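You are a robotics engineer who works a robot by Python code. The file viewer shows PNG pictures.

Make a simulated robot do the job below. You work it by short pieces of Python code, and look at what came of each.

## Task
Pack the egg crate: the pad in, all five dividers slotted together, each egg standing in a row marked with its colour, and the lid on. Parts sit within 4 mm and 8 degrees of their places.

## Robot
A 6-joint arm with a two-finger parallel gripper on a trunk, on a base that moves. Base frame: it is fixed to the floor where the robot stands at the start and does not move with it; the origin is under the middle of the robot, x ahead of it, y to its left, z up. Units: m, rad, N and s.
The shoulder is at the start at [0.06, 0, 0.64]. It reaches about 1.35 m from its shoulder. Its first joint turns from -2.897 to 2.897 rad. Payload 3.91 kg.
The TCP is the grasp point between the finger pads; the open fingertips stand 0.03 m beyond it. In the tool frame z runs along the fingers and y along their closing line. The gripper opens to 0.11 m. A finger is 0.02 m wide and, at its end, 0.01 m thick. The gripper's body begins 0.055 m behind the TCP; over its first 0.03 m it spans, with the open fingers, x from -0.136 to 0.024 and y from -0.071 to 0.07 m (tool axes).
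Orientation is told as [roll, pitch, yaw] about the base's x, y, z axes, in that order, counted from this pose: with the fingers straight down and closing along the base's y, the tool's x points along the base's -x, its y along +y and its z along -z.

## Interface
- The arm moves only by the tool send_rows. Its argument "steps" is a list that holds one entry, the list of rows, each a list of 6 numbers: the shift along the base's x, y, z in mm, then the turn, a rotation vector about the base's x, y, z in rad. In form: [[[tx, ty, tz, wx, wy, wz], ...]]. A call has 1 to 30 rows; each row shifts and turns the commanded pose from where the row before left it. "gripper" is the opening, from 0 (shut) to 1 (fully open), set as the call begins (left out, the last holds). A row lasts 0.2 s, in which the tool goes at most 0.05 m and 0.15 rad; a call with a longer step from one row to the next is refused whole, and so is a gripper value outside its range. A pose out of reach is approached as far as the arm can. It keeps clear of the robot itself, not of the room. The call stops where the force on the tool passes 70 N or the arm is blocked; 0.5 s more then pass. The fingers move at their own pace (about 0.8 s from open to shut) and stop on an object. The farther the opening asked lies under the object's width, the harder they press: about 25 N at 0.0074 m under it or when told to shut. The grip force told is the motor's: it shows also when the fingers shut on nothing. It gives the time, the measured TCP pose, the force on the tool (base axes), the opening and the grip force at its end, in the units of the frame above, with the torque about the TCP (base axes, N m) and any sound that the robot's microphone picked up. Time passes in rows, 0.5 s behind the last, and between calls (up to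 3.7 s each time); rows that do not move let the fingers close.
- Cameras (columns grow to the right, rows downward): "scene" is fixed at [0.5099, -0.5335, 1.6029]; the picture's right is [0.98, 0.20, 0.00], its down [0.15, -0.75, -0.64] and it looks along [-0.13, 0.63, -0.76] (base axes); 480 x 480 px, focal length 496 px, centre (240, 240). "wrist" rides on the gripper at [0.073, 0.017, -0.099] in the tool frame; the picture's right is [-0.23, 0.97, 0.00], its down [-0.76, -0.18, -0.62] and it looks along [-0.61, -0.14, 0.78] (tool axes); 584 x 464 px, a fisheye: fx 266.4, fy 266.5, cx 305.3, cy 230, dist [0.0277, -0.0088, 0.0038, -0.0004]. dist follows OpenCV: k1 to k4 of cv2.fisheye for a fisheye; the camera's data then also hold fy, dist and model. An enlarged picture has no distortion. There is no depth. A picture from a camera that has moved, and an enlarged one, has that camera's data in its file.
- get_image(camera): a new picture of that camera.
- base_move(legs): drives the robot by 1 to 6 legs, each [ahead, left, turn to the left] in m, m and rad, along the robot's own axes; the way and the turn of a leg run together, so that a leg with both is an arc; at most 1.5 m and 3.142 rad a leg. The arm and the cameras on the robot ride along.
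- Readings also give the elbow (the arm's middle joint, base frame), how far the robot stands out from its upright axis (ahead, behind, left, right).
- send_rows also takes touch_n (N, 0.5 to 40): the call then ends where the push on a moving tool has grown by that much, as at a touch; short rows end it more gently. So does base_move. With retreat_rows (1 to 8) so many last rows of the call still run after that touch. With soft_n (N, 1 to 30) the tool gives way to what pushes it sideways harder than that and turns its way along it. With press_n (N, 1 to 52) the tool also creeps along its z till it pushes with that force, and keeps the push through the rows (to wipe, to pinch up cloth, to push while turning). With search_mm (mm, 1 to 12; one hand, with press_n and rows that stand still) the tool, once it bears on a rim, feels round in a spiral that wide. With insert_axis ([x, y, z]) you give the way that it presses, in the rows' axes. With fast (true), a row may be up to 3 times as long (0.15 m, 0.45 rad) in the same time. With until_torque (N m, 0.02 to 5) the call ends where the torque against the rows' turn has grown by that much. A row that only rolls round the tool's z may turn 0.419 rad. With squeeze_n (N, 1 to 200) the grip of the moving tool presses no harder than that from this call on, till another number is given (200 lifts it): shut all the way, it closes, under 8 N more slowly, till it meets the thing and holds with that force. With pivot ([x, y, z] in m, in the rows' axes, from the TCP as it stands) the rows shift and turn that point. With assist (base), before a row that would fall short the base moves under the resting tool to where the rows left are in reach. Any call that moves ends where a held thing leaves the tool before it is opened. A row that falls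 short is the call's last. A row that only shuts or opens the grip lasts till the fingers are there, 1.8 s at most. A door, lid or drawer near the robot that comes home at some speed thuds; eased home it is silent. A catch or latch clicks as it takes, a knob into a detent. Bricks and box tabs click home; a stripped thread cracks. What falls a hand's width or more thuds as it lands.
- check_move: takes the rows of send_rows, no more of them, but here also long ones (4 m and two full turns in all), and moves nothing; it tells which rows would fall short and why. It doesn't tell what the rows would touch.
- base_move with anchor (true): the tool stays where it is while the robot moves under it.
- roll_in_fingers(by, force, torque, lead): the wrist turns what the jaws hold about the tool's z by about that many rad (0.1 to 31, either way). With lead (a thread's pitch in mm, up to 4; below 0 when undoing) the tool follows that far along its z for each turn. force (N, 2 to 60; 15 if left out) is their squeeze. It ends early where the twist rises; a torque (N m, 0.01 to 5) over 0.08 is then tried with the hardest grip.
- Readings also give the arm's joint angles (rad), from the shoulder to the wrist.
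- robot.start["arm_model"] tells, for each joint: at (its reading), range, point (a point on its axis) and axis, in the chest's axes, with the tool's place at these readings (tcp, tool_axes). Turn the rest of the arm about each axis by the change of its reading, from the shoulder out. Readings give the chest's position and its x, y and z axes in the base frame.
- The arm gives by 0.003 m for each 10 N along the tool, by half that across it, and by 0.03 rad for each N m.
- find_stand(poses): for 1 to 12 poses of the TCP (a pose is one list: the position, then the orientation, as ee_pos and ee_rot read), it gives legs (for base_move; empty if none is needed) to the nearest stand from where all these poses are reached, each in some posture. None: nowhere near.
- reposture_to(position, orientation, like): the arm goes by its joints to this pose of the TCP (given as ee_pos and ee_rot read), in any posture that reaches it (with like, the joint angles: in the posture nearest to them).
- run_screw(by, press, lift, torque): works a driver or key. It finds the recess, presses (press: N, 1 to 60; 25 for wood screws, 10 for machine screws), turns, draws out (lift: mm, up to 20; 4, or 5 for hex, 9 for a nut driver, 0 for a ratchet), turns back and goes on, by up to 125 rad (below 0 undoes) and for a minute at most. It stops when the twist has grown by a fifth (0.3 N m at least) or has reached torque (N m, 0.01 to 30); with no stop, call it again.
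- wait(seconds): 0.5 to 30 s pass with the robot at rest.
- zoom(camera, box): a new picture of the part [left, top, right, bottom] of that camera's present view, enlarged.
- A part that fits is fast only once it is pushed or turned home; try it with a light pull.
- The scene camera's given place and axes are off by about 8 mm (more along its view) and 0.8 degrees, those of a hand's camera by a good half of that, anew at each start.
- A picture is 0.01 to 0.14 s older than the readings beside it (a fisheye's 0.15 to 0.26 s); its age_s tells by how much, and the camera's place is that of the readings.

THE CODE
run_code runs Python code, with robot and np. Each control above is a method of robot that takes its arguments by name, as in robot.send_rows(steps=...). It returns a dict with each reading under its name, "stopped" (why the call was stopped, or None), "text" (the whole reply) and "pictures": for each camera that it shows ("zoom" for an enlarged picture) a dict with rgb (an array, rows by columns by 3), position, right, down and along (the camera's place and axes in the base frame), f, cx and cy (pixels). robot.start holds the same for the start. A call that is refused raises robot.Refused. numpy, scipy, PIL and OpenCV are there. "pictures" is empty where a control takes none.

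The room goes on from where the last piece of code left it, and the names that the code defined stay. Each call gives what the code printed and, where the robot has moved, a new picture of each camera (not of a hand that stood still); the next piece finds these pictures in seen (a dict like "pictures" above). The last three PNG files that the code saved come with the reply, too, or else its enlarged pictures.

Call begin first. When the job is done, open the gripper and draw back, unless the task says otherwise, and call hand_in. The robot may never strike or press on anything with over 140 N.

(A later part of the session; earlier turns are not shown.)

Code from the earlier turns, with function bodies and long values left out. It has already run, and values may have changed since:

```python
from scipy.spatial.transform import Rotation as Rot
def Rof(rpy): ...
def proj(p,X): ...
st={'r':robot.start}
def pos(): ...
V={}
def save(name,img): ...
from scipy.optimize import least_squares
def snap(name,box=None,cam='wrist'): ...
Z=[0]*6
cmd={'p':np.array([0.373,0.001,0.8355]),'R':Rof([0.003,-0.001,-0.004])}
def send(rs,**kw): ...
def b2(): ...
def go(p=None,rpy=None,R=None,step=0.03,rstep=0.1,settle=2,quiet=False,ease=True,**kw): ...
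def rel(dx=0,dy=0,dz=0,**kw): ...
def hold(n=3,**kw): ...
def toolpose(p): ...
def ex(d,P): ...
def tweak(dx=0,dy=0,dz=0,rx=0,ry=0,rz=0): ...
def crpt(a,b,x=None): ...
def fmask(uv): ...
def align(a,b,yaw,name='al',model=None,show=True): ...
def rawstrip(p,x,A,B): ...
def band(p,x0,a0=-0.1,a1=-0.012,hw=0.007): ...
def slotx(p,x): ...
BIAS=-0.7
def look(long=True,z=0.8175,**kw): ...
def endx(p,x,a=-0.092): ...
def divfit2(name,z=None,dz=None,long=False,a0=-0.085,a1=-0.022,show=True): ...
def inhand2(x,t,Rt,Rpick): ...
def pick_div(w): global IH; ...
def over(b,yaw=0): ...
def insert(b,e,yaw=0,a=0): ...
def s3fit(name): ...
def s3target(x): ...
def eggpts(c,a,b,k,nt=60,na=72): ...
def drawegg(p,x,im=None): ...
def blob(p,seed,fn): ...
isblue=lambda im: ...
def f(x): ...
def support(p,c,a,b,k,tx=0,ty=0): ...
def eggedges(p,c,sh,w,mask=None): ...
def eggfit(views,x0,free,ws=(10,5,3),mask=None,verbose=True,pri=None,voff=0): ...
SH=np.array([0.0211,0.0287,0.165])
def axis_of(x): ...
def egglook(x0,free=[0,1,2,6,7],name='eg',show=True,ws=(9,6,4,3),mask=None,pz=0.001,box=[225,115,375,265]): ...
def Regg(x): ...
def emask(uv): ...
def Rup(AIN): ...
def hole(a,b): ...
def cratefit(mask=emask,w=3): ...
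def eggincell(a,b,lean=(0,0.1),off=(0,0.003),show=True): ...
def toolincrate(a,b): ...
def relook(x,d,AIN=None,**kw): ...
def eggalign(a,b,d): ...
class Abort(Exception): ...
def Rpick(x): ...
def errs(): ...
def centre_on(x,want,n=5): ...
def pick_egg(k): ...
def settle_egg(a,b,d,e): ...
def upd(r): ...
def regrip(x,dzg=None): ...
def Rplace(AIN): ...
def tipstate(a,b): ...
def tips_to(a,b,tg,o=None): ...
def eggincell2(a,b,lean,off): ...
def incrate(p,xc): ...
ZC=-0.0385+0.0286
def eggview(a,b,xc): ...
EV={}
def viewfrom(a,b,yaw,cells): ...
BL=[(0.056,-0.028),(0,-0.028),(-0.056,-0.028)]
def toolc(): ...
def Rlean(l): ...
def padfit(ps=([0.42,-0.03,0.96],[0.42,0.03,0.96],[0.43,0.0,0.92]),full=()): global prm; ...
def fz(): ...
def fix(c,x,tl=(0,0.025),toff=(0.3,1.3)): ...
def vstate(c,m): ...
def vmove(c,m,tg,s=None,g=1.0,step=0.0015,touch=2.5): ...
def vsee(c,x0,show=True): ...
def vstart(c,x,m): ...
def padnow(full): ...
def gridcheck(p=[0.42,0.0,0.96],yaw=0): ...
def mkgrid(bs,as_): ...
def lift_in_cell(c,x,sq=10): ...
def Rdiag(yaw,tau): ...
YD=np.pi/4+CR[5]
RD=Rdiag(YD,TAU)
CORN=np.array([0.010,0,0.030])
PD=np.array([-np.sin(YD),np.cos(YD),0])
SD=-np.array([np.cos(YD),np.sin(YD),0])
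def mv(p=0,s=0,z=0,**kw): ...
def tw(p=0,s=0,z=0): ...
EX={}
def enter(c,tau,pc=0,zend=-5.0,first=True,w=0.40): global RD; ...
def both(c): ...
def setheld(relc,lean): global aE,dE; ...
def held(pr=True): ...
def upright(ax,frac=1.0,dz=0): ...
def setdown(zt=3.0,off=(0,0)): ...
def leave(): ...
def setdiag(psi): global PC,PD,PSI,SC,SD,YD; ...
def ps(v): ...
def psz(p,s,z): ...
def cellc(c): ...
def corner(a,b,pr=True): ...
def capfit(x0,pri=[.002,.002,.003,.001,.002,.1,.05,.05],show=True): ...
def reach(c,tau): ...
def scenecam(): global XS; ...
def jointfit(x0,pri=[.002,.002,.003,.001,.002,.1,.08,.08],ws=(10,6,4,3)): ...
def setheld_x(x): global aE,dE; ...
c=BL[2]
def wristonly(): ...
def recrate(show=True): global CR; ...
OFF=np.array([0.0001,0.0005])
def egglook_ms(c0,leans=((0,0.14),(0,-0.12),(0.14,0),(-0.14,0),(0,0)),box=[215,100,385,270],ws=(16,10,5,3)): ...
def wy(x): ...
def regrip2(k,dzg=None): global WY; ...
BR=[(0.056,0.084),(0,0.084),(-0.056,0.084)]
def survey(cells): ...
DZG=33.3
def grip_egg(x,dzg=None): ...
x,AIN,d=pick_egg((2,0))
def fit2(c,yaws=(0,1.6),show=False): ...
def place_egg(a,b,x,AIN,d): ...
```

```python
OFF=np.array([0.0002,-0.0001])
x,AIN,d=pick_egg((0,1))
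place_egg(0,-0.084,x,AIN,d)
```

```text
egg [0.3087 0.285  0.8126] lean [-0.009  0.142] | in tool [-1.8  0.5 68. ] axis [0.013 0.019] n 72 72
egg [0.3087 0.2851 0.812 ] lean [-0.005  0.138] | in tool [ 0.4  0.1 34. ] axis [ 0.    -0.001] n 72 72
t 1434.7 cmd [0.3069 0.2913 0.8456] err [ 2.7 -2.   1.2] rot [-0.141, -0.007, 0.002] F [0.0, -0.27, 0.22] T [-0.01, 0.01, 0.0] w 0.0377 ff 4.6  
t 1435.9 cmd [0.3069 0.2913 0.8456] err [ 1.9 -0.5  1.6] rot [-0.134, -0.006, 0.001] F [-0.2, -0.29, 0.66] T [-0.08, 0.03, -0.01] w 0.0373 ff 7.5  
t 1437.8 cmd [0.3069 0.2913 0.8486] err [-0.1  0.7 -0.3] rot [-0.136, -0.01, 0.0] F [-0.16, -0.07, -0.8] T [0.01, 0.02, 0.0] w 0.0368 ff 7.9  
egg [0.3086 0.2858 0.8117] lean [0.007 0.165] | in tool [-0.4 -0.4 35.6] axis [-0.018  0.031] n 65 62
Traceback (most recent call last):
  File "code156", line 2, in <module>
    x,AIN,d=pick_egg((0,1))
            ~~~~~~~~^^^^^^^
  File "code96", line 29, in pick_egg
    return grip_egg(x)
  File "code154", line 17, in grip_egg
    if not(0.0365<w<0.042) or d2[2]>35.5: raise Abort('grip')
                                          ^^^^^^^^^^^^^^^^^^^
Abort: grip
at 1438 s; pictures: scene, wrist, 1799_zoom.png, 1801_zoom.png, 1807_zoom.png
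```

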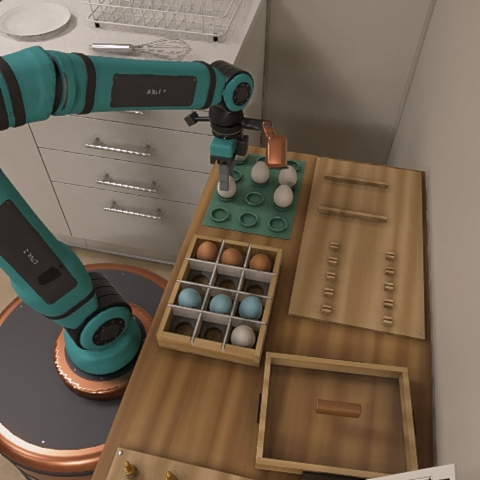

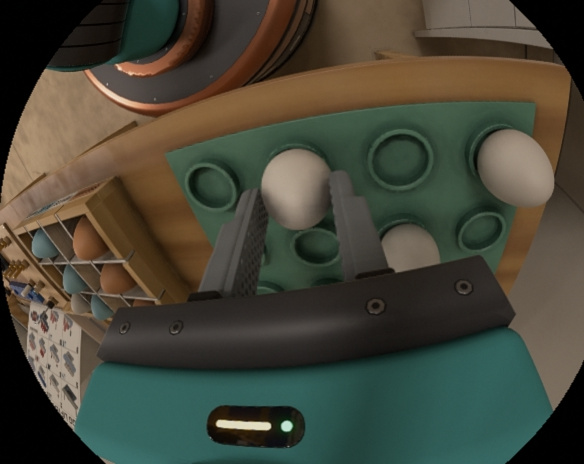

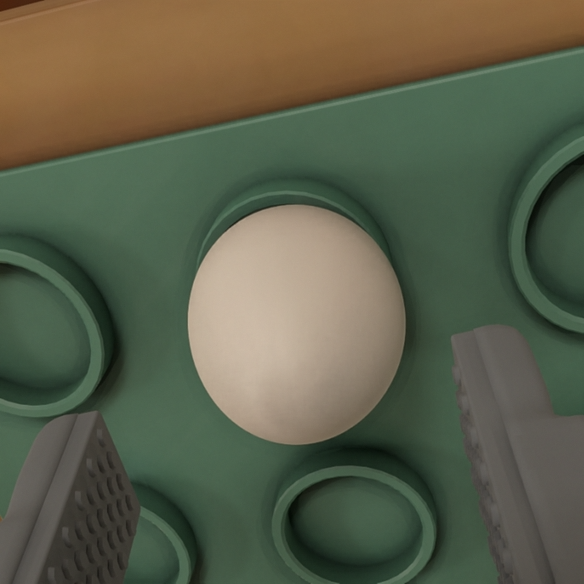

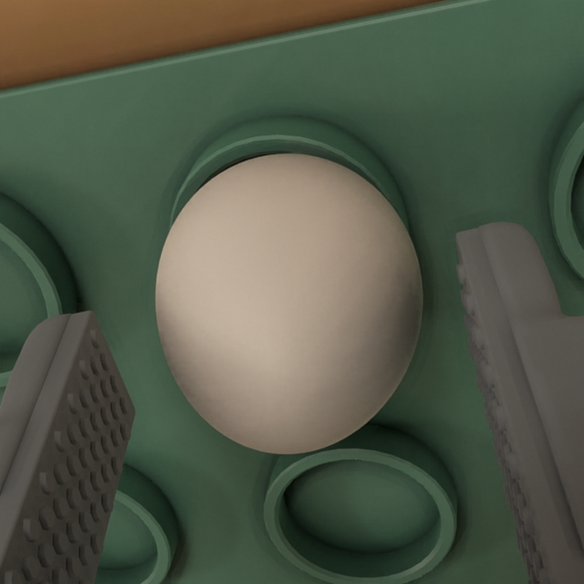

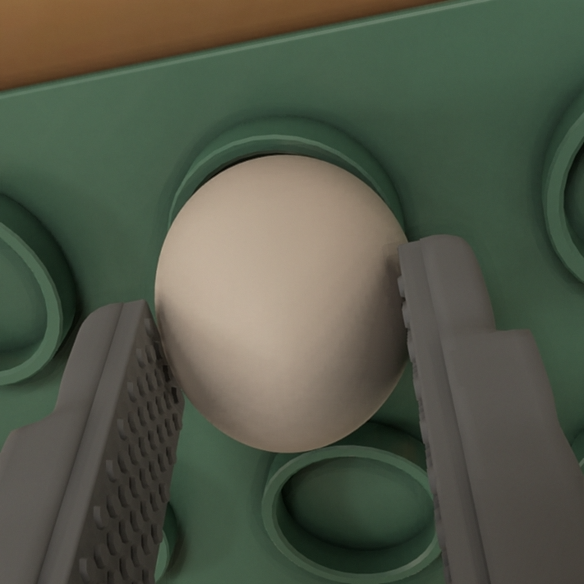

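```python
AXY=0.035
def Rpick(x): return Rot.from_rotvec([-(x[7]-AXY),x[6],0]).as_matrix()@Rof([0,0,0])
def centre_on(x,want,n=7):
    for i in range(n):
        x,t,Rt,d=egglook(x,show=False,pz=0.0015)
        e=d-want
        if abs(e[0])<1.5 and abs(e[1])<0.6 and -0.9<e[2]<0.4: break
        w=Rt@e*(0.6 if np.abs(e).max()<3 else 0.85);tweak(*w)
    return x,t,Rt,d
def grip_egg(x,dzg=None):
    want=np.array([0,wy(x),dzg or DZG])
    x,t,Rt,d=centre_on(x,want)
    send([Z]*2,gripper=0.42)
    send([Z]*8,gripper=0.0,squeeze_n=7.8);b2()
    rel(dz=3.0,step=0.001,ease=False,settle=4)
    x,AIN,d2=relook(x,d,Rt.T@axis_of(x),show=False)
    w=st['r']['grip_width']
    if not(0.0368<w<0.042) or d2[2]>35.5: raise Abort('grip')
    go(cmd['p']+axis_of(x)*0.012,step=0.004,settle=2,quiet=True)
    go(R=Rplace(AIN),p=cmd['p']+cmd['R']@d2/1000-Rplace(AIN)@d2/1000,step=0.004,rstep=0.03,settle=3)
    x,AIN,d3=relook(x,d2,AIN,show=False)
    if st['r']['grip_width']<w-0.0006 or d3[2]>d2[2]+1.3: raise Abort('proof')
    go([cmd['p'][0],cmd['p'][1],0.925],R=Rplace(AIN),step=0.010,rstep=0.03,settle=2)
    x,AIN,d=relook(x,d3,AIN)
    if st['r']['grip_width']<w-0.0008 or abs(d3[2]-d[2])>1.5: raise Abort('slip')
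    return x,AIN,d
DZG=33.4
x=regrip2((0,1))
x,AIN,d=grip_egg(x)
```

```text
t 1438.9 cmd [0.3069 0.2913 0.8486] err [ 1.6 -0.9 -0.2] rot [-0.136, -0.01, 0.0] F [-0.2, 0.14, 0.06] T [0.01, 0.02, 0.03] w 0.0532 ff 0.1  
t 1440.6 cmd [0.3069 0.2913 0.8486] err [ 1.6 -0.9 -0.2] rot [-0.136, -0.01, 0.0] F [-0.25, 0.05, -0.19] T [0.0, 0.0, -0.02] w 0.0532 ff 0.1  
egg [0.3105 0.2823 0.8115] lean [0.067 0.051] in tool [-1.2 -2.8 36.1] inl 72
t 1442.6 cmd [0.3106 0.2842 0.8466] err [-0.   0.2  1.5] rot [-0.016, 0.068, -0.002] F [0.18, -0.13, -0.41] T [0.03, 0.02, -0.02] w 0.0532 ff 0.0  
egg [0.3099 0.2812 0.8128] lean [0.072 0.051] | in tool [-1.1 -1.1 35.1] axis [-0.005  0.032] n 72 72
egg [0.3098 0.2815 0.8121] lean [0.074 0.052] | in tool [-0.7  0.  34.4] axis [-0.007  0.034] n 72 72
egg [0.3105 0.2822 0.8107] lean [0.076 0.052] | in tool [ 0.4  0.6 33.5] axis [-0.008  0.033] n 72 72
egg [0.3105 0.2827 0.8127] lean [0.077 0.052] | in tool [-0.  -0.5 33.6] axis [-0.008  0.033] n 72 72
t 1448.5 cmd [0.3113 0.2842 0.8449] err [0.6 0.  0.1] rot [-0.018, 0.071, -0.003] F [0.09, -0.19, -0.19] T [0.01, 0.02, 0.01] w 0.038 ff 6.5  
t 1450.2 cmd [0.3113 0.2842 0.8479] err [1.3 1.3 0. ] rot [-0.018, 0.071, -0.003] F [0.08, 0.08, -0.72] T [0.0, -0.05, -0.02] w 0.038 ff 6.9  
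egg [0.3126 0.2828 0.8151] lean [0.096 0.035] | in tool [-0.5 -0.5 33.9] axis [-0.026  0.017] n 65 61
t 1453.8 cmd [0.3093 0.2836 0.8599] err [ 0.8 -0.2  0.8] rot [0.011, -0.025, -0.002] F [0.45, -0.17, -0.54] T [0.0, -0.01, 0.02] w 0.038 ff 7.4  
egg [0.3121 0.2814 0.8262] lean [0.005 0.003] | in tool [-0.7 -0.5 34.2] axis [-0.029  0.016] n 66 62
t 1456.1 cmd [0.3093 0.2836 0.925 ] err [ 1.2 -0.3  2.2] rot [0.011, -0.025, -0.002] F [0.2, 0.09, -0.48] T [0.0, 0.04, 0.0] w 0.038 ff 7.4  
egg [0.3124 0.2827 0.8929] lean [0.002 0.008] | in tool [-0.7 -0.5 34.1] axis [-0.024  0.021] n 65 62
at 1456 s; pictures: scene, wrist, m.png
```

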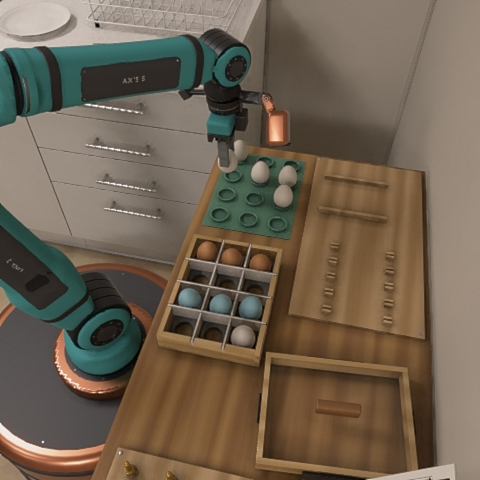

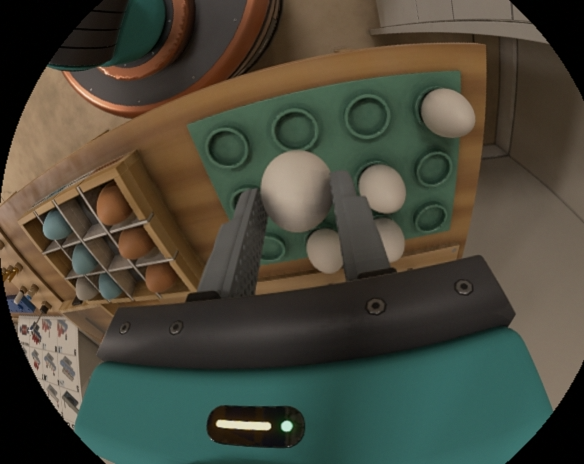

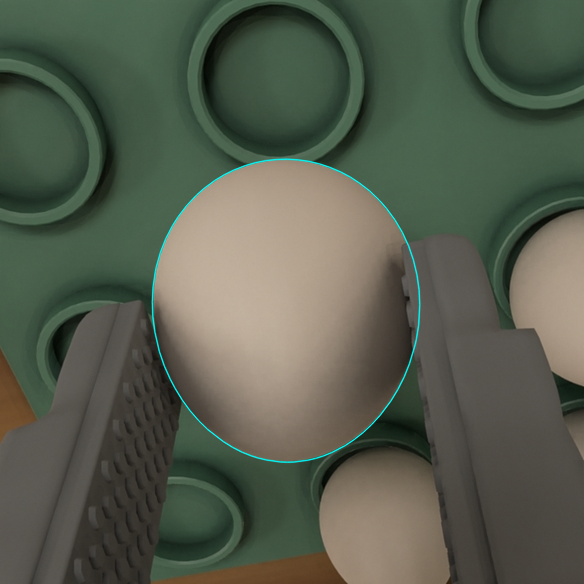

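```python
place_egg(0,-0.084,x,AIN,d)
x,AIN,d=pick_egg((2,1))
```

```text
egg [ 0.3691 -0.0916  0.8913] lean [0.    0.007] | in tool [-0.7 -0.5 34.1] axis [-0.023  0.026] n 59 49
   crate [ 0.3709 -0.0061  0.8267 -0.0054] egg off target [-2.3 -0.6 74.7]
   crate [ 0.3708 -0.0041  0.8258 -0.0049] egg off target [ 0.6 -0.3 21.1]
   pole [ 0.4 -0.8] z 8.7 lean [0.001 0.006]
   pole [-0.1  0.1] z 7.8 lean [0.001 0.006]
t 1467.8 cmd [ 0.3678 -0.0878  0.8581] err [ 0.8 -1.2  0.3] rot [0.018, -0.025, -0.002] F [0.19, 0.43, -0.37] T [-0.01, 0.02, 0.0] w 0.038 ff 6.7  
t 1469.0 cmd [ 0.3678 -0.0878  0.8581] err [ 1.2 -1.3  0.6] rot [0.018, -0.023, -0.002] F [0.05, -0.14, -0.2] T [-0.01, 0.02, -0.02] w 0.0416 ff 0.0  
cell (0, -0.084) centre [-2.5 -2.8] lean [-0.1   -0.113] deg 8.6 sphere [-1.4 -1.6] u [0.4 0.4] inl 68
egg [0.4402 0.2843 0.8128] lean [-0.015  0.137] | in tool [-3.1  0.2 69.9] axis [0.015 0.039] n 72 72
egg [0.4412 0.2856 0.8118] lean [-0.006  0.138] | in tool [ 0.6  0.3 32.8] axis [-0.008  0.034] n 72 72
t 1484.1 cmd [0.4391 0.2883 0.8441] err [ 1.7 -0.4  0.6] rot [-0.107, -0.01, -0.005] F [-0.24, 0.1, 0.64] T [0.03, -0.01, 0.01] w 0.0383 ff 7.3  
t 1485.8 cmd [0.4391 0.2883 0.8471] err [2.1 1.4 1. ] rot [-0.107, -0.01, -0.004] F [-0.05, -0.23, -0.53] T [0.0, -0.01, -0.03] w 0.0383 ff 7.6  
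egg [0.4394 0.2834 0.8147] lean [-0.002  0.151] | in tool [ 1.4 -0.6 33.1] axis [-0.004  0.043] n 68 60
t 1489.6 cmd [0.4394 0.2854 0.8592] err [1.1 1.6 0.6] rot [0.04, 0.001, -0.005] F [0.23, -0.36, -0.69] T [-0.01, 0.01, 0.02] w 0.0383 ff 7.2  
egg [0.4388 0.2874 0.8266] lean [0.002 0.003] | in tool [ 1.5 -0.6 32.9] axis [-0.     0.045] n 68 63
t 1491.9 cmd [0.4394 0.2854 0.925 ] err [1.4 1.6 1.1] rot [0.04, 0.001, -0.005] F [-0.25, -0.04, -0.27] T [0.04, 0.01, -0.01] w 0.0383 ff 7.4  
egg [0.4401 0.2869 0.8911] lean [0.01  0.007] | in tool [ 1.2 -0.7 33.6] axis [-0.011  0.046] n 67 62
at 1492 s; pictures: scene, wrist, m.png
```

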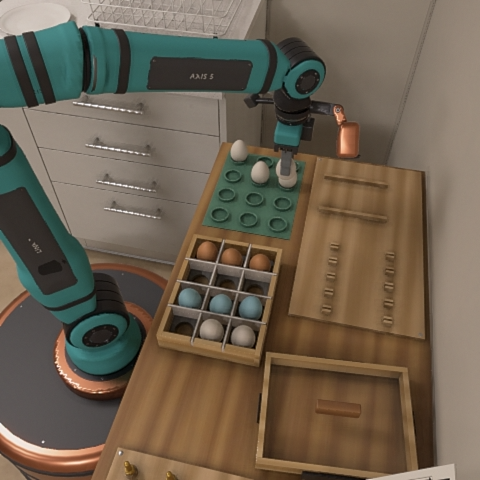

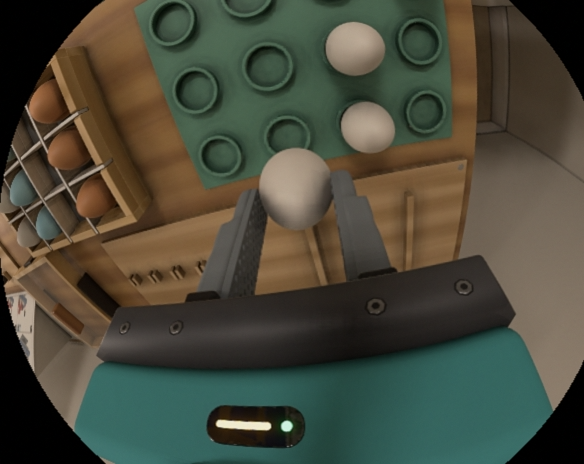

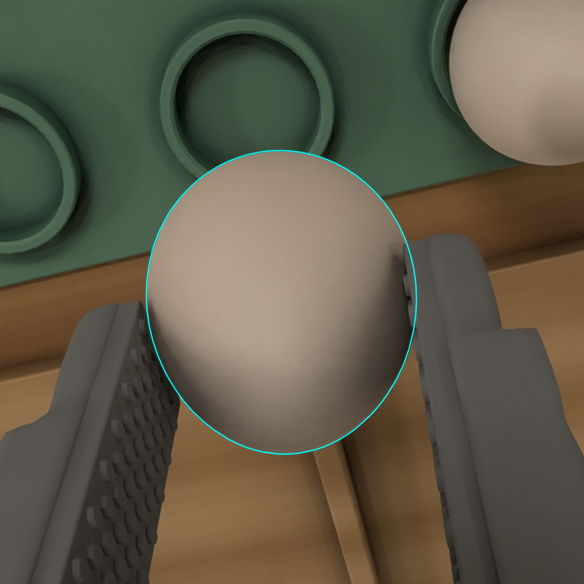

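```python
place_egg(-0.056,-0.084,x,AIN,d)
W1=[(0.056,-0.084),(0,-0.084),(-0.056,-0.084)]
survey(W1[1::-1]+BL+BR[::-1])
```

```text
egg [ 0.3123 -0.0895  0.893 ] lean [-0.011  0.013] | in tool [ 1.3 -0.6 33.3] axis [-0.001  0.052] n 63 53
   crate [ 0.3705 -0.0042  0.8262 -0.0048] egg off target [-2.6 -0.6 76.4]
   crate [ 0.3695 -0.0041  0.8253 -0.0053] egg off target [-0.9  0.4 19.8]
   pole [-0.2  0.6] z 11.4 lean [-0.004  0.012]
   pole [ 0.5 -0.2] z 9.5 lean [-0.007  0.01 ]
   pole [ 0.4 -0.1] z 8.8 lean [-0.005  0.012]
   pole [-0.3 -0.1] z 8.1 lean [-0.005  0.011]
t 1505.5 cmd [ 0.3151 -0.0895  0.8575] err [0.1 1.7 0.2] rot [0.038, -0.012, -0.004] F [0.08, 0.13, -0.48] T [0.0, 0.04, -0.02] w 0.0383 ff 7.1  
t 1506.7 cmd [ 0.3151 -0.0895  0.8575] err [0.4 1.9 0.6] rot [0.038, -0.012, -0.004] F [0.17, -0.08, 0.14] T [0.0, 0.0, -0.03] w 0.0422 ff 0.0  
cell (-0.056, -0.084) centre [-2.8 -2.7] lean [-0.11  -0.119] deg 9.3 sphere [-1.7 -1.4] u [0.3 0.7] inl 66
cell (0, -0.084) centre [-2.5 -2.7] lean [-0.099 -0.11 ] deg 8.5 sphere [-1.4 -1.6] u [0.4 0.4] inl 66
cell (0.056, -0.084) centre [-0.1 -2.9] lean [ 0.001 -0.146] deg 8.4 sphere [-0.1 -1.4] u [-0.1  1.2] inl 72
cell (0.056, -0.028) centre [1.6 3.7] lean [0.075 0.147] deg 9.5 sphere [0.8 2.2] u [-0.6 -0.4] inl 70
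cell (0, -0.028) centre [ 2.3 -2.6] lean [ 0.113 -0.127] deg 9.7 sphere [ 1.1 -1.3] u [-1.  1.] inl 72
cell (-0.056, -0.028) centre [-3.4 -2.6] lean [-0.143 -0.127] deg 11.0 sphere [-1.9 -1.3] u [0.7 1. ] inl 63
cell (-0.056, 0.084) centre [1.3 2.7] lean [0.075 0.064] deg 5.6 sphere [0.5 2. ] u [-0.8  0.8] inl 53
cell (0, 0.084) centre [-2.8 -2.6] lean [-0.124 -0.146] deg 11.0 sphere [-1.5 -1.1] u [0.7 1.5] inl 60
cell (0.056, 0.084) centre [-0.6 -3.8] lean [ 0.006 -0.227] deg 13.0 sphere [-0.7 -1.4] u [-0.8  2.7] inl 63
at 1526 s; pictures: scene, wrist, m.png
```

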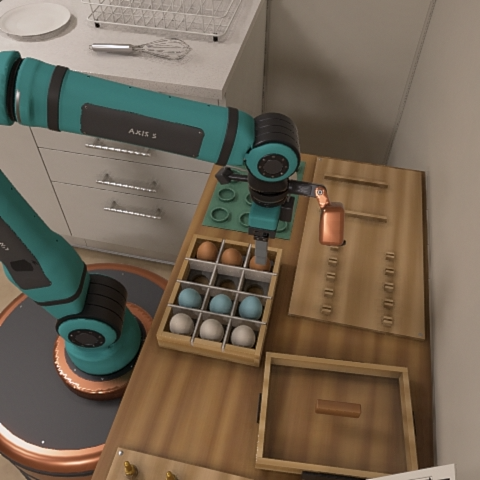

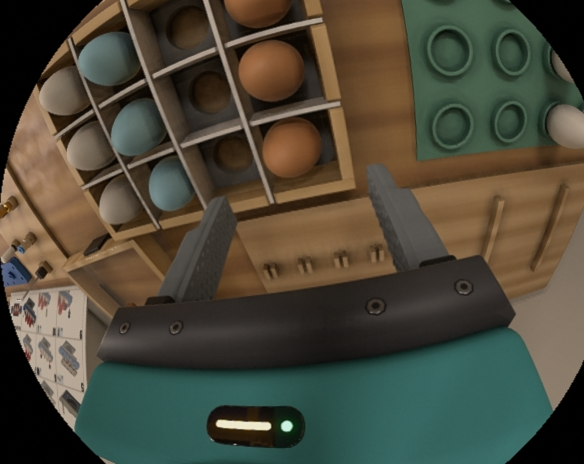

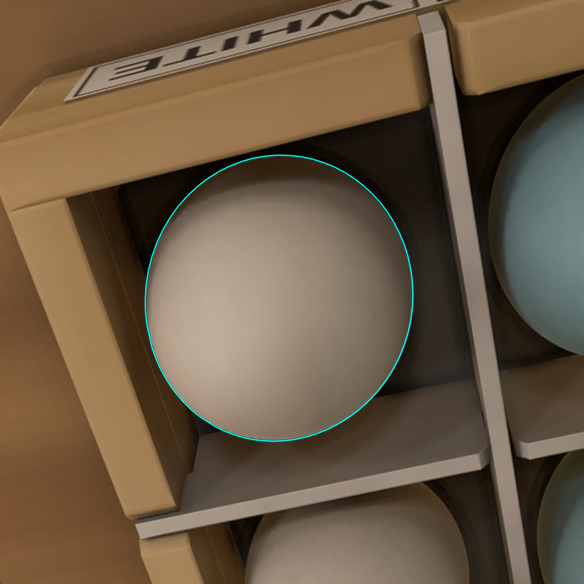

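```python
ALL=[(a,b) for b in(0.084,0.028,-0.028,-0.084) for a in(0.056,0,-0.056)]
def fingerpts(w):
    P=[]
    for sg in(-1,1):
        for zz in np.r_[np.arange(30,12,-1.5),np.arange(12,-20,-3)]:
            th=10 if zz>13 else 14.5+(13-zz)*0.08
            xs=np.arange(-10,10.1,1.0) if zz==30 else (-10,-5,0,5,10)
            for xx in xs:
                for yy in(0,th/2,th): P.append((xx,sg*(w/2+yy)+BIAS,zz))
    for sg in(-1,1):
        for zz in np.arange(30,13,-0.5):
            for xx in(-10,10): P.append((xx,sg*(w/2+10)+BIAS,zz))
    return np.array(P)/1000
def clearance(c,t,R,w,lat=0.6):
    # t,R: tool pose in crate frame. returns needed lift over dividers (mm) and least gap to neighbour eggs (mm)
    P=(fingerpts(w)@R.T+t)*1000;a,b=c[0]*1000,c[1]*1000
    xl,xh=a-26.5,a+26.5;yl,yh=b-26.5,b+26.5
    if a>1: xh=84
    if a<-1: xl=-84
    if b>50: yh=112
    if b<-50: yl=-112
    out=(P[:,0]<xl+lat)|(P[:,0]>xh-lat)|(P[:,1]<yl+lat)|(P[:,1]>yh-lat)
    need=-(P[out,2].min())
    gap=99;who=None
    for k,x in EX.items():
        if k==c or np.hypot(k[0]-c[0],k[1]-c[1])>0.09: continue
        E=(Rot.from_rotvec([-x[7],x[6],0]).apply(eggpts([0,0,0],*SH))+x[:3])*1000;E=E[E[:,2]>-3]
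        dmin=cKDTree(E).query(P)[0].min()
        if dmin<gap: gap,who=dmin,k
    return need,gap,who
from scipy.spatial import cKDTree
def plan(c,psi,tau):
    setdiag(psi);x=EX[c];sec=ps(x[:2]+0.005*x[6:]-cellc(c))*1000
    R=Rdiag(psi,tau);s0=5.5*(1/np.tan(tau)-np.tan(tau))/2
    t=np.r_[cellc(c)+SC*s0/1000,-0.005]-R@(CORN+[0,BIAS*0.001,0])
    cl=clearance(c,t,R,44,0)
    return np.round(sec,1),np.round(ps(x[6:]),2),np.round(cl[:2],1),cl[2],reach(c,tau)[:22]
print(len(eggpts([0,0,0],*SH)))
go([0.39,0.0,0.93],[0,0,0],step=0.02,quiet=True)
for k in BR[:2]+BL+W1:
    for psi in (np.pi/4,-np.pi/4,3*np.pi/4):
        print(k,round(psi,2),*plan(k,psi,np.radians(38)))
```

```text
4320
(0.056, 0.084) 0.79 [-2.9  5.2] [-0.16  0.16] [-1.7 16. ] (0, 0.084) every row is in reach
(0.056, 0.084) -0.79 [-5.2 -2.9] [-0.16 -0.16] [-1.2 11.9] (0, 0.084) every row is in reach
(0.056, 0.084) 2.36 [5.2 2.9] [0.16 0.16] [-1.2 12.1] (0, 0.084) every row is in reach
(0, 0.084) 0.79 [-0.4  6. ] [-0.02  0.19] [-0.5  7. ] (0.056, 0.084) every row is in reach
(0, 0.084) -0.79 [-6.  -0.4] [-0.19 -0.02] [-0.5 10.3] (-0.056, 0.084) every row is in reach
(0, 0.084) 2.36 [6.  0.4] [0.19 0.02] [-0.5  9.5] (-0.056, 0.084) every row is in reach
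(0.056, -0.028) 0.79 [ 1.9 -4.2] [ 0.05 -0.16] [-0.5 11.2] (0, -0.028) every row is in reach
(0.056, -0.028) -0.79 [4.2 1.9] [0.16 0.05] [-0.5  6. ] (0, -0.028) every row is in reach
(0.056, -0.028) 2.36 [-4.2 -1.9] [-0.16 -0.05] [-0.5  6. ] (0, -0.028) every row is in reach
(0, -0.028) 0.79 [-4.9  0.5] [-0.17  0.01] [-0.5 13.3] (0.056, -0.028) every row is in reach
(0, -0.028) -0.79 [-0.5 -4.9] [-0.01 -0.17] [-0.5 10.2] (0.056, -0.028) every row is in reach
(0, -0.028) 2.36 [0.5 4.9] [0.01 0.17] [-0.5 10. ] (0.056, -0.028) every row is in reach
(-0.056, -0.028) 0.79 [-0.7  5.2] [0.01 0.19] [-0.5 11.5] (0, -0.028) every row is in reach
(-0.056, -0.028) -0.79 [-5.2 -0.7] [-0.19  0.01] [-0.5 12.5] (-0.056, -0.084) would fall short: row 
(-0.056, -0.028) 2.36 [5.2 0.7] [ 0.19 -0.01] [-0.5 12.4] (-0.056, -0.084) every row is in reach
(0.056, -0.084) 0.79 [-2.3  2.3] [-0.1  0.1] [-1.2 14.2] (0.056, -0.028) every row is in reach
(0.056, -0.084) -0.79 [-2.3 -2.3] [-0.1 -0.1] [-1.7 11. ] (0, -0.084) every row is in reach
(0.056, -0.084) 2.36 [2.3 2.3] [0.1 0.1] [-1.2 11. ] (0, -0.084) every row is in reach
(0, -0.084) 0.79 [-0.7  4. ] [-0.01  0.15] [-0.5  8.9] (0, -0.028) every row is in reach
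(0, -0.084) -0.79 [-4.  -0.7] [-0.15 -0.01] [-0.5  5.8] (0, -0.028) every row is in reach
(0, -0.084) 2.36 [4.  0.7] [0.15 0.01] [-0.5  5.7] (0, -0.028) every row is in reach
(-0.056, -0.084) 0.79 [-1.1  4.1] [-0.01  0.16] [-1.2  5.3] (-0.056, -0.028) every row is in reach
(-0.056, -0.084) -0.79 [-4.1 -1.1] [-0.16 -0.01] [-1.2 10.1] (0, -0.084) would fall short: row 
(-0.056, -0.084) 2.36 [4.1 1.1] [0.16 0.01] [-1.2  8.7] (-0.056, -0.028) every row is in reach
at 1528 s; pictures: scene, wrist
```

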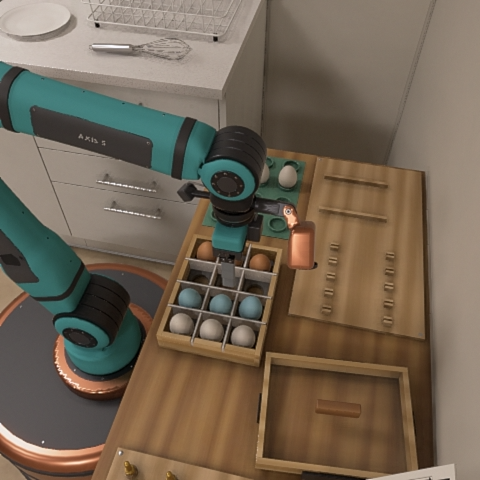

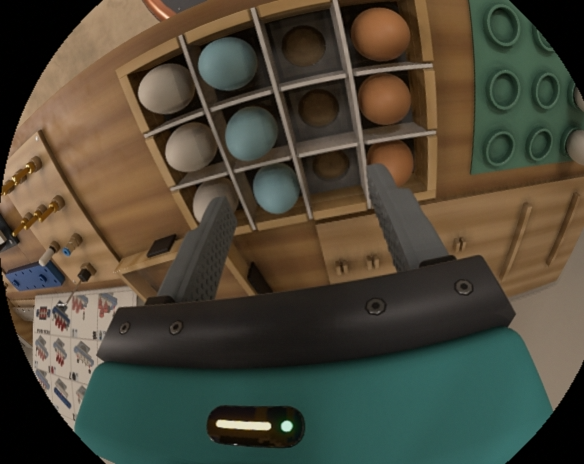

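```python
RIM=np.array([-0.0001,0.0003])
TLEAN=np.array([0.0,0.05]);TPOLE=np.array([0.0,0.7])
def enter(c,tau,pc=0,zend=-4.8,s0=2.3,w=0.395):
    global RD
    RD=Rdiag(YD,tau);a,b=cellc(c)
    tg=crpt(a,b)+[0,0,0.03]-RD@CORN+[-0.002,0.001,0]+SD*s0/1000+PD*pc/1000
    if cmd['p'][2]<0.92: go([cmd['p'][0],cmd['p'][1],0.925],step=0.012,settle=0,quiet=True)
    r=go(tg+[0,0,0.035],R=RD,gripper=w,step=0.02,rstep=0.09,settle=0,quiet=True)
    if r['stopped']: raise Abort(r['stopped'])
    r=go(tg,step=0.008,settle=3,quiet=True)
    if r['stopped'] or np.linalg.norm(pos()-cmd['p'])>0.008: raise Abort('not there')
    q=corner(a,b)
    r=mv(pc-q[0],s0-q[1],8-q[2],step=0.005,touch_n=2,quiet=True)
    if r['stopped']: raise Abort('touch high')
    for i in range(4):
        q=corner(a,b,pr=False)
        if abs(q[0]-pc)<0.6 and abs(q[1]-s0)<0.8: break
        tw((pc-q[0])*0.6,(s0-q[1])*0.6)
    for i in range(8):
        pt=pc if q[2]>5 else 0
        dz=max(-4 if q[2]>1 else -2,(zend-q[2])*0.8)
        r=mv((pt-q[0])*0.6,(s0-q[1])*0.5,dz,step=0.001,touch_n=1.2,ease=False,quiet=True)
        q=corner(a,b,pr=False);print('   in',np.round(q,1),np.round(st['r']['contact_force'],1),'STOP' if r['stopped'] else '')
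        if r['stopped'] or q[2]<zend+0.5: break
    return q
def polefit(x0,moved):
    xc=corner.xc;s=incrate(snap('z',[225,125,375,245]),xc);h=np.array(hole(*c))
    pole=x0[:2]-0.0285*x0[6:];x=np.array(x0,float)
    if moved:   # expected: section centred between the fingers, egg rolled on to the rim
        lp=((corner.c[:2]-pole)@PC)/0.033;sp=(pole-h-RIM)@PC+0.018*lp
        ls=np.sign(x0[6:]@SC)*min(0.28,abs((np.sign(x0[6:]@SC)*np.sqrt(max(0.0019**2-sp**2,0))-(pole-h-RIM)@SC)/0.018))
        x[6:]=PC*lp+SC*ls;x[:2]=pole+0.0285*x[6:]
    ls0=x[6:]@SC
    v0=proj(s,np.r_[x[:2],-0.005])[0][1];free=[0,1,2,6,7];scl=np.array([.001]*3+[.03,.03])
    for w in (10,6,4,3):
        ok,hh=eggedges(s,x[:3],x[3:],2*w,lambda uv:uv[:,1]>v0-8);xi=x.copy()
        def f(y):
            xx=xi.copy();xx[free]+=y*scl
            r=(support(s,xx[:3],*xx[3:])[1]-hh)[ok]/1.5;r=np.sign(r)*np.sqrt(np.log1p((r/1.0)**2))
            return np.r_[r*0.6,(xx[:2]-0.0285*xx[6:]-pole)/0.0004,(xx[2]-ZC)/0.0008,(xx[6:]@SC-ls0)/(0.035 if moved else 0.012)]
        r=least_squares(lambda y:f(y-1),np.ones(5),diff_step=0.02,max_nfev=15);x[free]=xi[free]+(r.x-1)*scl
    print('   gripped: centre p,s',np.round(ps(x[:2]-h)*1000,1),'z',round((x[2]-ZC)*1000,1),'lean p,s',np.round(ps(x[6:]),3),'expected s',round(ls0,3),'pole shift',np.round((x[:2]-0.0285*x[6:]-pole)*1000,1),'inl',(np.abs(r.fun[:ok.sum()])<0.6).sum(),ok.sum())
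    polefit.im=drawegg(s,x);return x
def turnto(ax,frac=1.0,dz=0,dxy=(0,0)):
    tg=np.r_[TLEAN,np.sqrt(1-TLEAN@TLEAN)]
    v=np.cross(ax,tg);v=v/np.linalg.norm(v)*np.arcsin(np.linalg.norm(v))*frac
    Rn=Rot.from_rotvec(v).as_matrix()@cmd['R'];ce=cmd['p']+cmd['R']@dE
    return go(ce-Rn@dE+np.r_[dxy,dz]/1000,R=Rn,step=0.002,rstep=0.025,settle=3,touch_n=2.0,ease=False,quiet=True)
def lift_egg(cell,psi,tau=35,**kw):
    global c
    c=cell;setdiag(psi);x=EX[c];sec=ps(x[:2]+0.005*x[6:]-cellc(c))*1000
    q=enter(c,np.radians(tau),pc=sec[0]*0.8,**kw)
    send([Z]*7,gripper=0.0,squeeze_n=7);b2();w=st['r']['grip_width']
    q=corner(*cellc(c));x1=polefit(x,abs(sec[0]-q[0])>1.5);setheld_x(x1)
    r=mv(0,0,4.5,step=0.0015,ease=False,settle=3)
    e,ax=held()
    if st['r']['grip_width']<w-0.0005 or w<0.0362: raise Abort('slid')
    r=turnto(ax,0.4,dz=7.5-e[2]);e,ax=held()
    if r['stopped']: raise Abort('touch in turn')
    r=turnto(ax,1.0,dz=7.5-e[2],dxy=(TPOLE+26*TLEAN-e[:2])*0.6);e,ax=held()
    if r['stopped']: raise Abort('touch in turn')
    if st['r']['grip_width']<w-0.0005: raise Abort('slid')
    x4=wristonly();save('m2',polefit.im)
    return x4
x4=lift_egg((0,0.084),np.pi/4,s0=2.8)
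```

```text
corner p,s,z [ 1.2  3.7 30.1] crate [ 0.3712 -0.0033  0.8258 -0.0048]
   in [-1.   2.4  4.5] [ 0.   0.8 -0.1] 
   in [ 0.1  1.2 -0.8] [0.8 0.3 0.9] 
   in [-0.6  3.7 -1.3] [ 0.  -0.3 -1.2] 
   in [ 0.9  3.7 -3.7] [ 0.1 -0.7 -0.3] 
   in [-0.6  3.  -5.1] [ 0.  -0.3  0.2] 
t 1544.3 cmd [0.3615 0.0715 0.8513] err [ 0.4  1.4 -1.5] rot [0.0, -0.613, 0.776] F [0.41, 0.15, 0.13] T [0.02, 0.0, 0.01] w 0.0378 ff 6.0  
   corner p,s,z [-0.   3.6 -5.2] crate [ 0.3711 -0.0048  0.8265 -0.0049]
   gripped: centre p,s [0.3 3.9] z 0.3 lean p,s [-0.008  0.194] expected s 0.191 pole shift [-0. -0.] inl 27 31
t 1545.6 cmd [0.3615 0.0715 0.8558] err [1.3 1.2 0.2] rot [0.0, -0.611, 0.773] F [0.05, 0.17, -0.42] T [-0.01, -0.01, 0.0] w 0.0378 ff 5.9  
   held: centre xy [-1.6 -2.2] z 5.0 lean [-0.129 -0.141] pole [2.1 1.9] corner [-0.3  1.9 -0.5]
   held: centre xy [-2.1 -2.5] z 8.2 lean [-0.076 -0.063] pole [ 0.1 -0.7] corner [-0.1  2.1  2.6]
   held: centre xy [-0.1  0.3] z 7.6 lean [0.002 0.051] pole [-0.2 -1.2] corner [ 0.5 -1.8  1.7]
wrist only: centre [0.2563 1.0847] 0.7410932278892822 lean [ 0.0261 -0.0145] 46 42
at 1549 s; pictures: scene, wrist, m.png, m2.png
```

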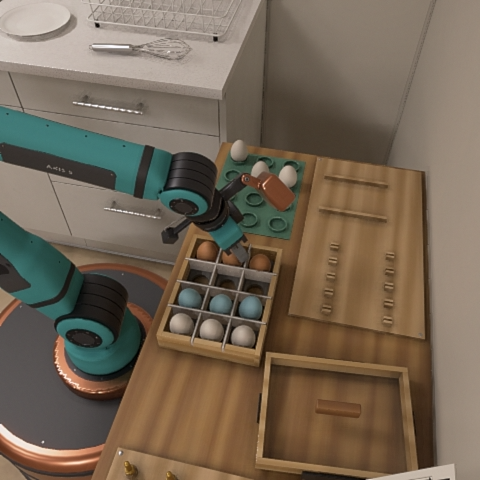

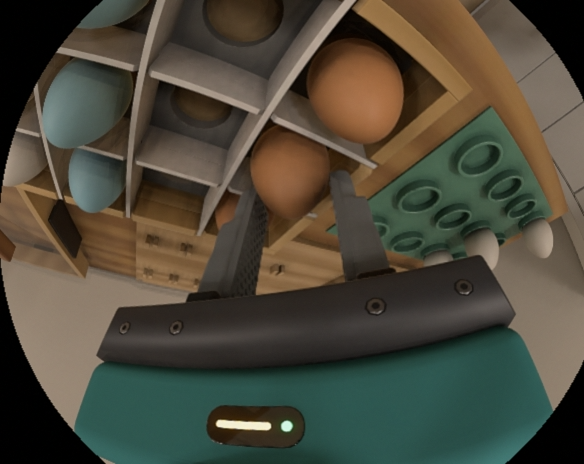

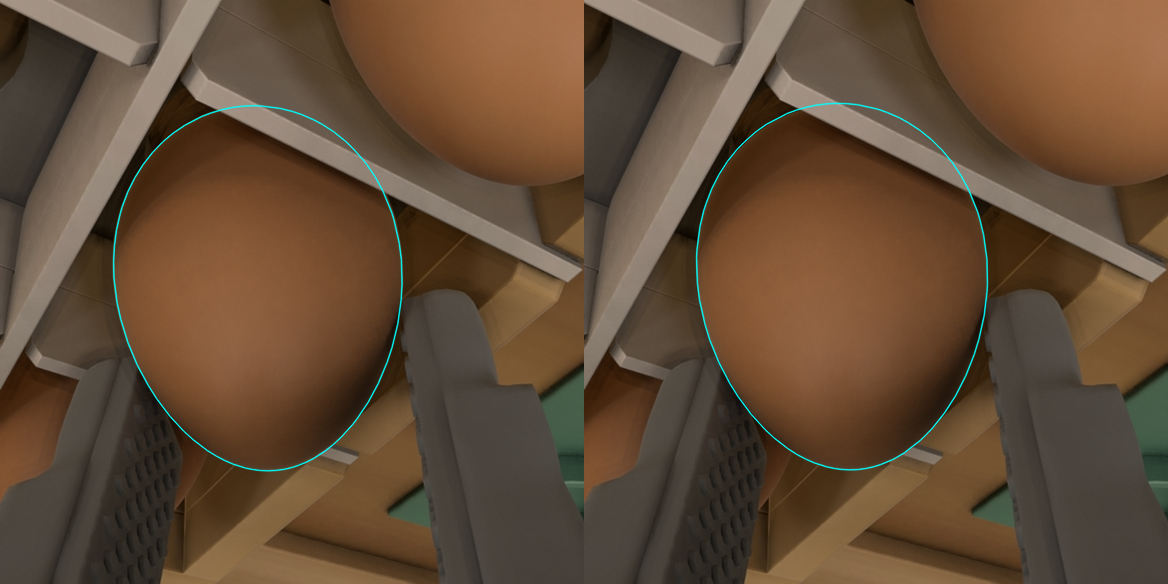

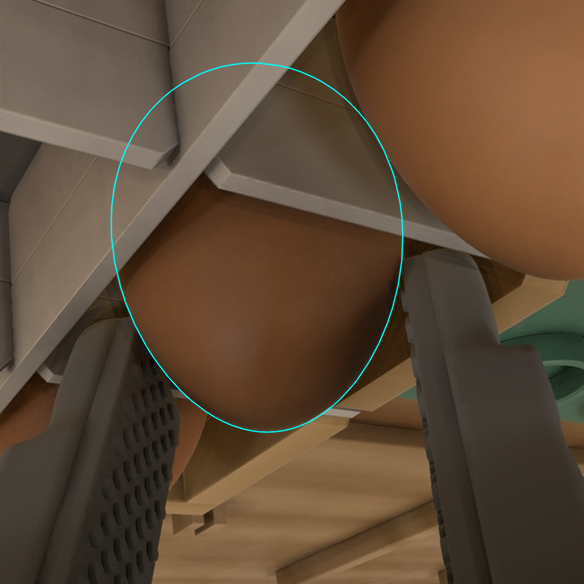

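```python
def setdown2(x4=None,margin=1.0):
    if x4 is not None:
        dl=(x4-held.x);xm=held.x.copy();xm[:2]+=PC*(dl[:2]@PC)*0.4;xm[6:]+=PC*(dl[6:]@PC)*0.4;setheld_x(xm)
    w=st['r']['grip_width']*1000+4.3
    e,ax=held(False);xc=corner.xc;t,Rt=toolpose(V['al']);Rr=Rot.from_euler('xyz',xc[3:]).inv().as_matrix()@Rt
    h=np.array(hole(*c));ce=np.r_[h+(TPOLE+28.5*ax[:2])/1000,ZC]
    need,gap,who=clearance(c,ce-Rr@dE,Rr,w,0.6);zt=max(1.5,need+margin)
    print('   zt',round(zt,1),'gap',round(gap,1),who)
    for i in range(14):
        e,ax=held(False);u=e[:2]-24*ax[:2]-(TPOLE+4.5*TLEAN)
        print('   off',np.round(u,1),'z',round(e[2],1),'lean',np.round(ax[:2],3),np.round(st['r']['contact_force'],1))
        if np.abs(u).max()<0.3 and e[2]<zt+0.7: break
        tweak(dx=-u[0]*0.5,dy=-u[1]*0.5,dz=np.clip((zt-e[2])*0.5,-0.8,0.6))
    hold(3)
    f=st['r'].get('mean force') or [0,0,0]
    if np.hypot(f[0],f[1])>0.9 or f[2]>0.5:
        tweak(dz=1.2);hold(3);held()
    send([Z]*5,gripper=w/110);b2()
setdown2(x4)
leave()
survey(BR)
```

```text
zt 7.2 gap 1.4 (0.056, 0.084)
   off [-0.3 -1.8] z 7.6 lean [0.005 0.049] [-0.9 -0.3 -0.4]
   off [-0.2 -0.8] z 6.8 lean [0.004 0.048] [-1.   0.4 -0.9]
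   off [-0.2 -0.8] z 6.9 lean [0.004 0.048] [-0.2 -0.3 -0.2]
   off [-0.  0.] z 7.0 lean [0.004 0.049] [ 1.5  0.8 -0.4]
t 1552.6 cmd [0.3676 0.0826 0.8585] err [ 1.3  2.8 -0.6] rot [-0.049, -0.384, 0.792] F [-0.1, 0.43, -0.48] T [0.0, 0.01, 0.02] w 0.0378 ff 6.5  
t 1554.0 cmd [0.3676 0.0826 0.8585] err [ 1.5  2.8 -0.3] rot [-0.048, -0.383, 0.792] F [0.0, -0.09, 0.05] T [-0.02, -0.02, 0.03] w 0.0425 ff 0.1  
cell (0.056, 0.084) centre [-0.5 -3.9] lean [ 0.005 -0.226] deg 13.0 sphere [-0.5 -1.5] u [-0.6  2.6] inl 64
cell (0, 0.084) centre [-0.8  3.3] lean [-0.012  0.107] deg 6.2 sphere [-0.7  2.2] u [-0.5  0.3] inl 57
cell (-0.056, 0.084) centre [1.4 2.8] lean [0.063 0.096] deg 6.6 sphere [0.7 1.8] u [-0.4  0.1] inl 53
at 1566 s; pictures: scene, wrist, 1979_zoom.png, 1982_zoom.png, 1985_zoom.png
```

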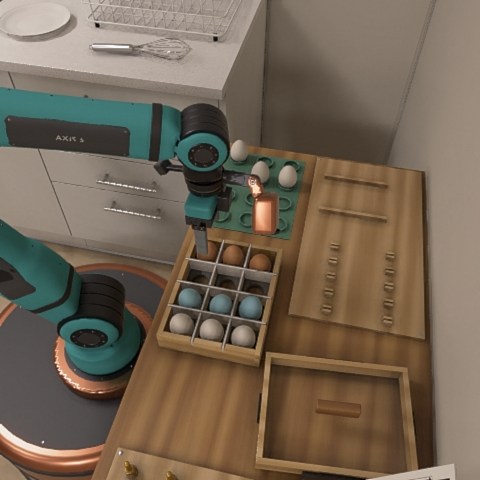

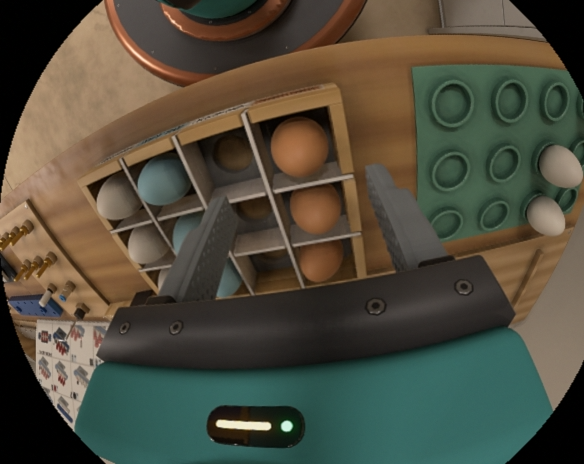

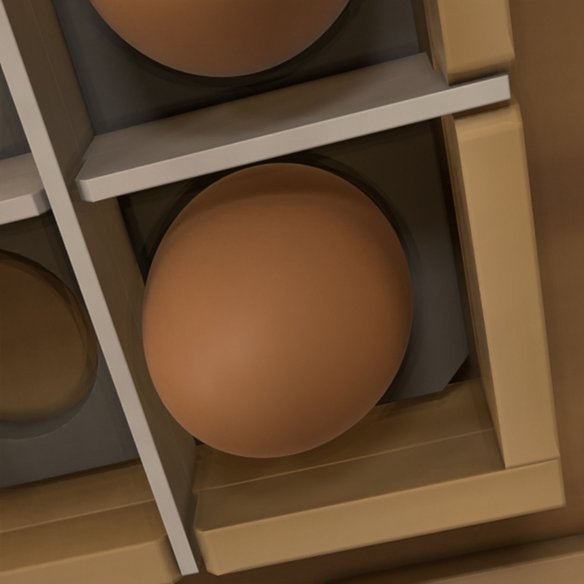

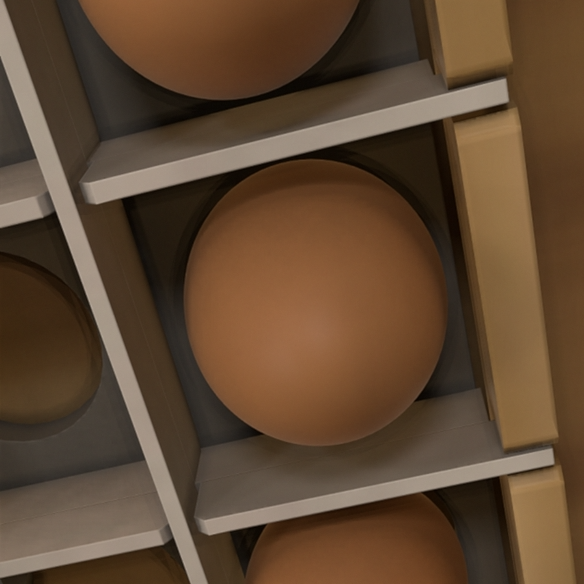

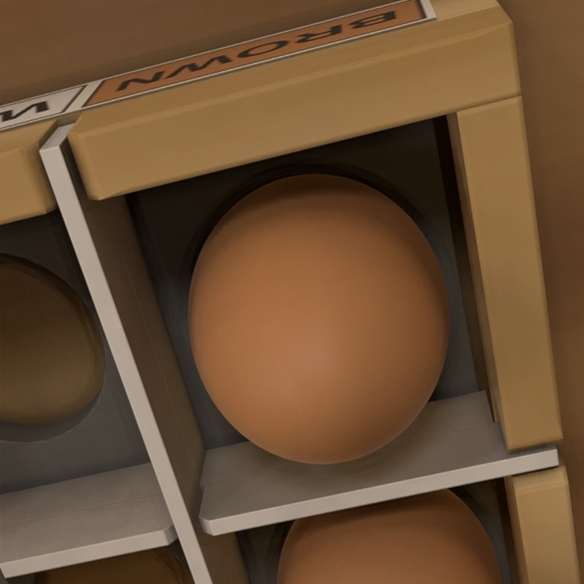

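```python
TLEAN=np.array([0.0,0.045]);TPOLE=np.array([0.0,1.0])
x4=lift_egg((0.056,0.084),np.pi/4,s0=3.0,zend=-5.2)
setdown2(x4)
leave()
survey(BR)
```

```text
corner p,s,z [-3.1  2.1 29.6] crate [ 0.3704 -0.0041  0.8264 -0.0023]
   in [-2.3  3.2  4.1] [-0.2 -0.3  0.2] 
   in [-1.8  2.6  0.3] [-0.1 -1.   0.2] 
   in [-0.4  2.5 -1.8] [0.9 0.8 0.5] 
   in [ 0.2  2.4 -3.8] [ 0.8 -1.  -0.2] STOP
t 1582.5 cmd [0.4162 0.071  0.854 ] err [ 2.   2.4 -0.7] rot [0.002, -0.606, 0.776] F [0.26, 0.05, -0.04] T [0.01, -0.01, -0.03] w 0.0369 ff 4.8  
   corner p,s,z [ 0.4  2.9 -4. ] crate [ 0.3704 -0.004   0.8263 -0.0003]
   gripped: centre p,s [0.5 4.7] z -0.2 lean p,s [-0.06   0.211] expected s 0.164 pole shift [-0.  -0.1] inl 27 29
t 1583.8 cmd [0.4162 0.071  0.8585] err [ 0.9  3.6 -2.4] rot [0.002, -0.606, 0.776] F [0.24, -0.17, -0.12] T [0.02, -0.01, 0.02] w 0.0369 ff 4.5  
   held: centre xy [-3.8 -2.7] z 3.4 lean [-0.106 -0.19 ] pole [-0.8  2.7] corner [ 0.6  1.9 -0.4]
   held: centre xy [-3.6 -2.6] z 8.2 lean [-0.063 -0.096] pole [-1.8  0.2] corner [0.8 1.  4.1]
   held: centre xy [-2.3  0.2] z 8.0 lean [-0.007  0.046] pole [-2.1 -1.2] corner [ 2.1 -2.6  3.2]
wrist only: centre [ 0.0274 -0.0822] 0.19915754040606032 lean [0.0459 0.0111] 44 39
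   zt 8.4 gap 20.6 (0, 0.084)
   off [-2.1 -2.2] z 8.0 lean [-0.009  0.049] [ 0.3  0.  -0.3]
   off [-1.5 -1.1] z 8.0 lean [-0.009  0.048] [ 0.   0.2 -0.9]
   off [-1.6 -1.1] z 8.1 lean [-0.009  0.048] [ 0.1  0.6 -0.9]
   off [-0.1  3. ] z 7.9 lean [-0.008  0.05 ] [ 0.3  1.1 -0.6]
   off [-0.1 -1.4] z 9.3 lean [-0.01   0.047] [-0.8 -0.8 -0.9]
   off [ 0.7 -1.3] z 8.2 lean [-0.01   0.047] [ 1.   0.3 -0.2]
   off [0.7 0.4] z 8.1 lean [-0.011  0.047] [ 0.5  0.5 -0.3]
   off [0.6 0.4] z 8.0 lean [-0.01   0.048] [ 0.   0.6 -0.8]
   off [0.6 0.4] z 8.0 lean [-0.01   0.048] [-0.1 -0.5 -1.4]
   off [-0.7 -0.1] z 8.4 lean [-0.01   0.048] [-0.4 -1.1 -1.8]
   off [-0.3 -0.1] z 8.8 lean [-0.01   0.048] [ 0.8 -0.1 -0.3]
t 1597.5 cmd [0.4239 0.084  0.8631] err [ 0.6  4.3 -1.9] rot [-0.102, -0.371, 0.822] F [0.03, -0.18, -0.7] T [-0.03, -0.01, -0.03] w 0.0369 ff 4.7  
t 1598.9 cmd [0.4239 0.084  0.8631] err [ 0.3  4.1 -1.7] rot [-0.102, -0.371, 0.822] F [0.12, 0.03, -0.12] T [0.01, 0.03, 0.03] w 0.0409 ff 0.1  
cell (0.056, 0.084) centre [ 0.8 -0.5] lean [ 0.047 -0.249] deg 14.5 sphere [0.3 2.1] u [-0.5  6.6] inl 69
cell (0, 0.084) centre [-0.9  3.5] lean [-0.013  0.109] deg 6.3 sphere [-0.8  2.3] u [-0.5  0.3] inl 58
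cell (-0.056, 0.084) centre [1.3 2.7] lean [0.058 0.062] deg 4.9 sphere [0.6 2.1] u [-0.4  1. ] inl 54
at 1610 s; pictures: scene, wrist, m.png, m2.png
```

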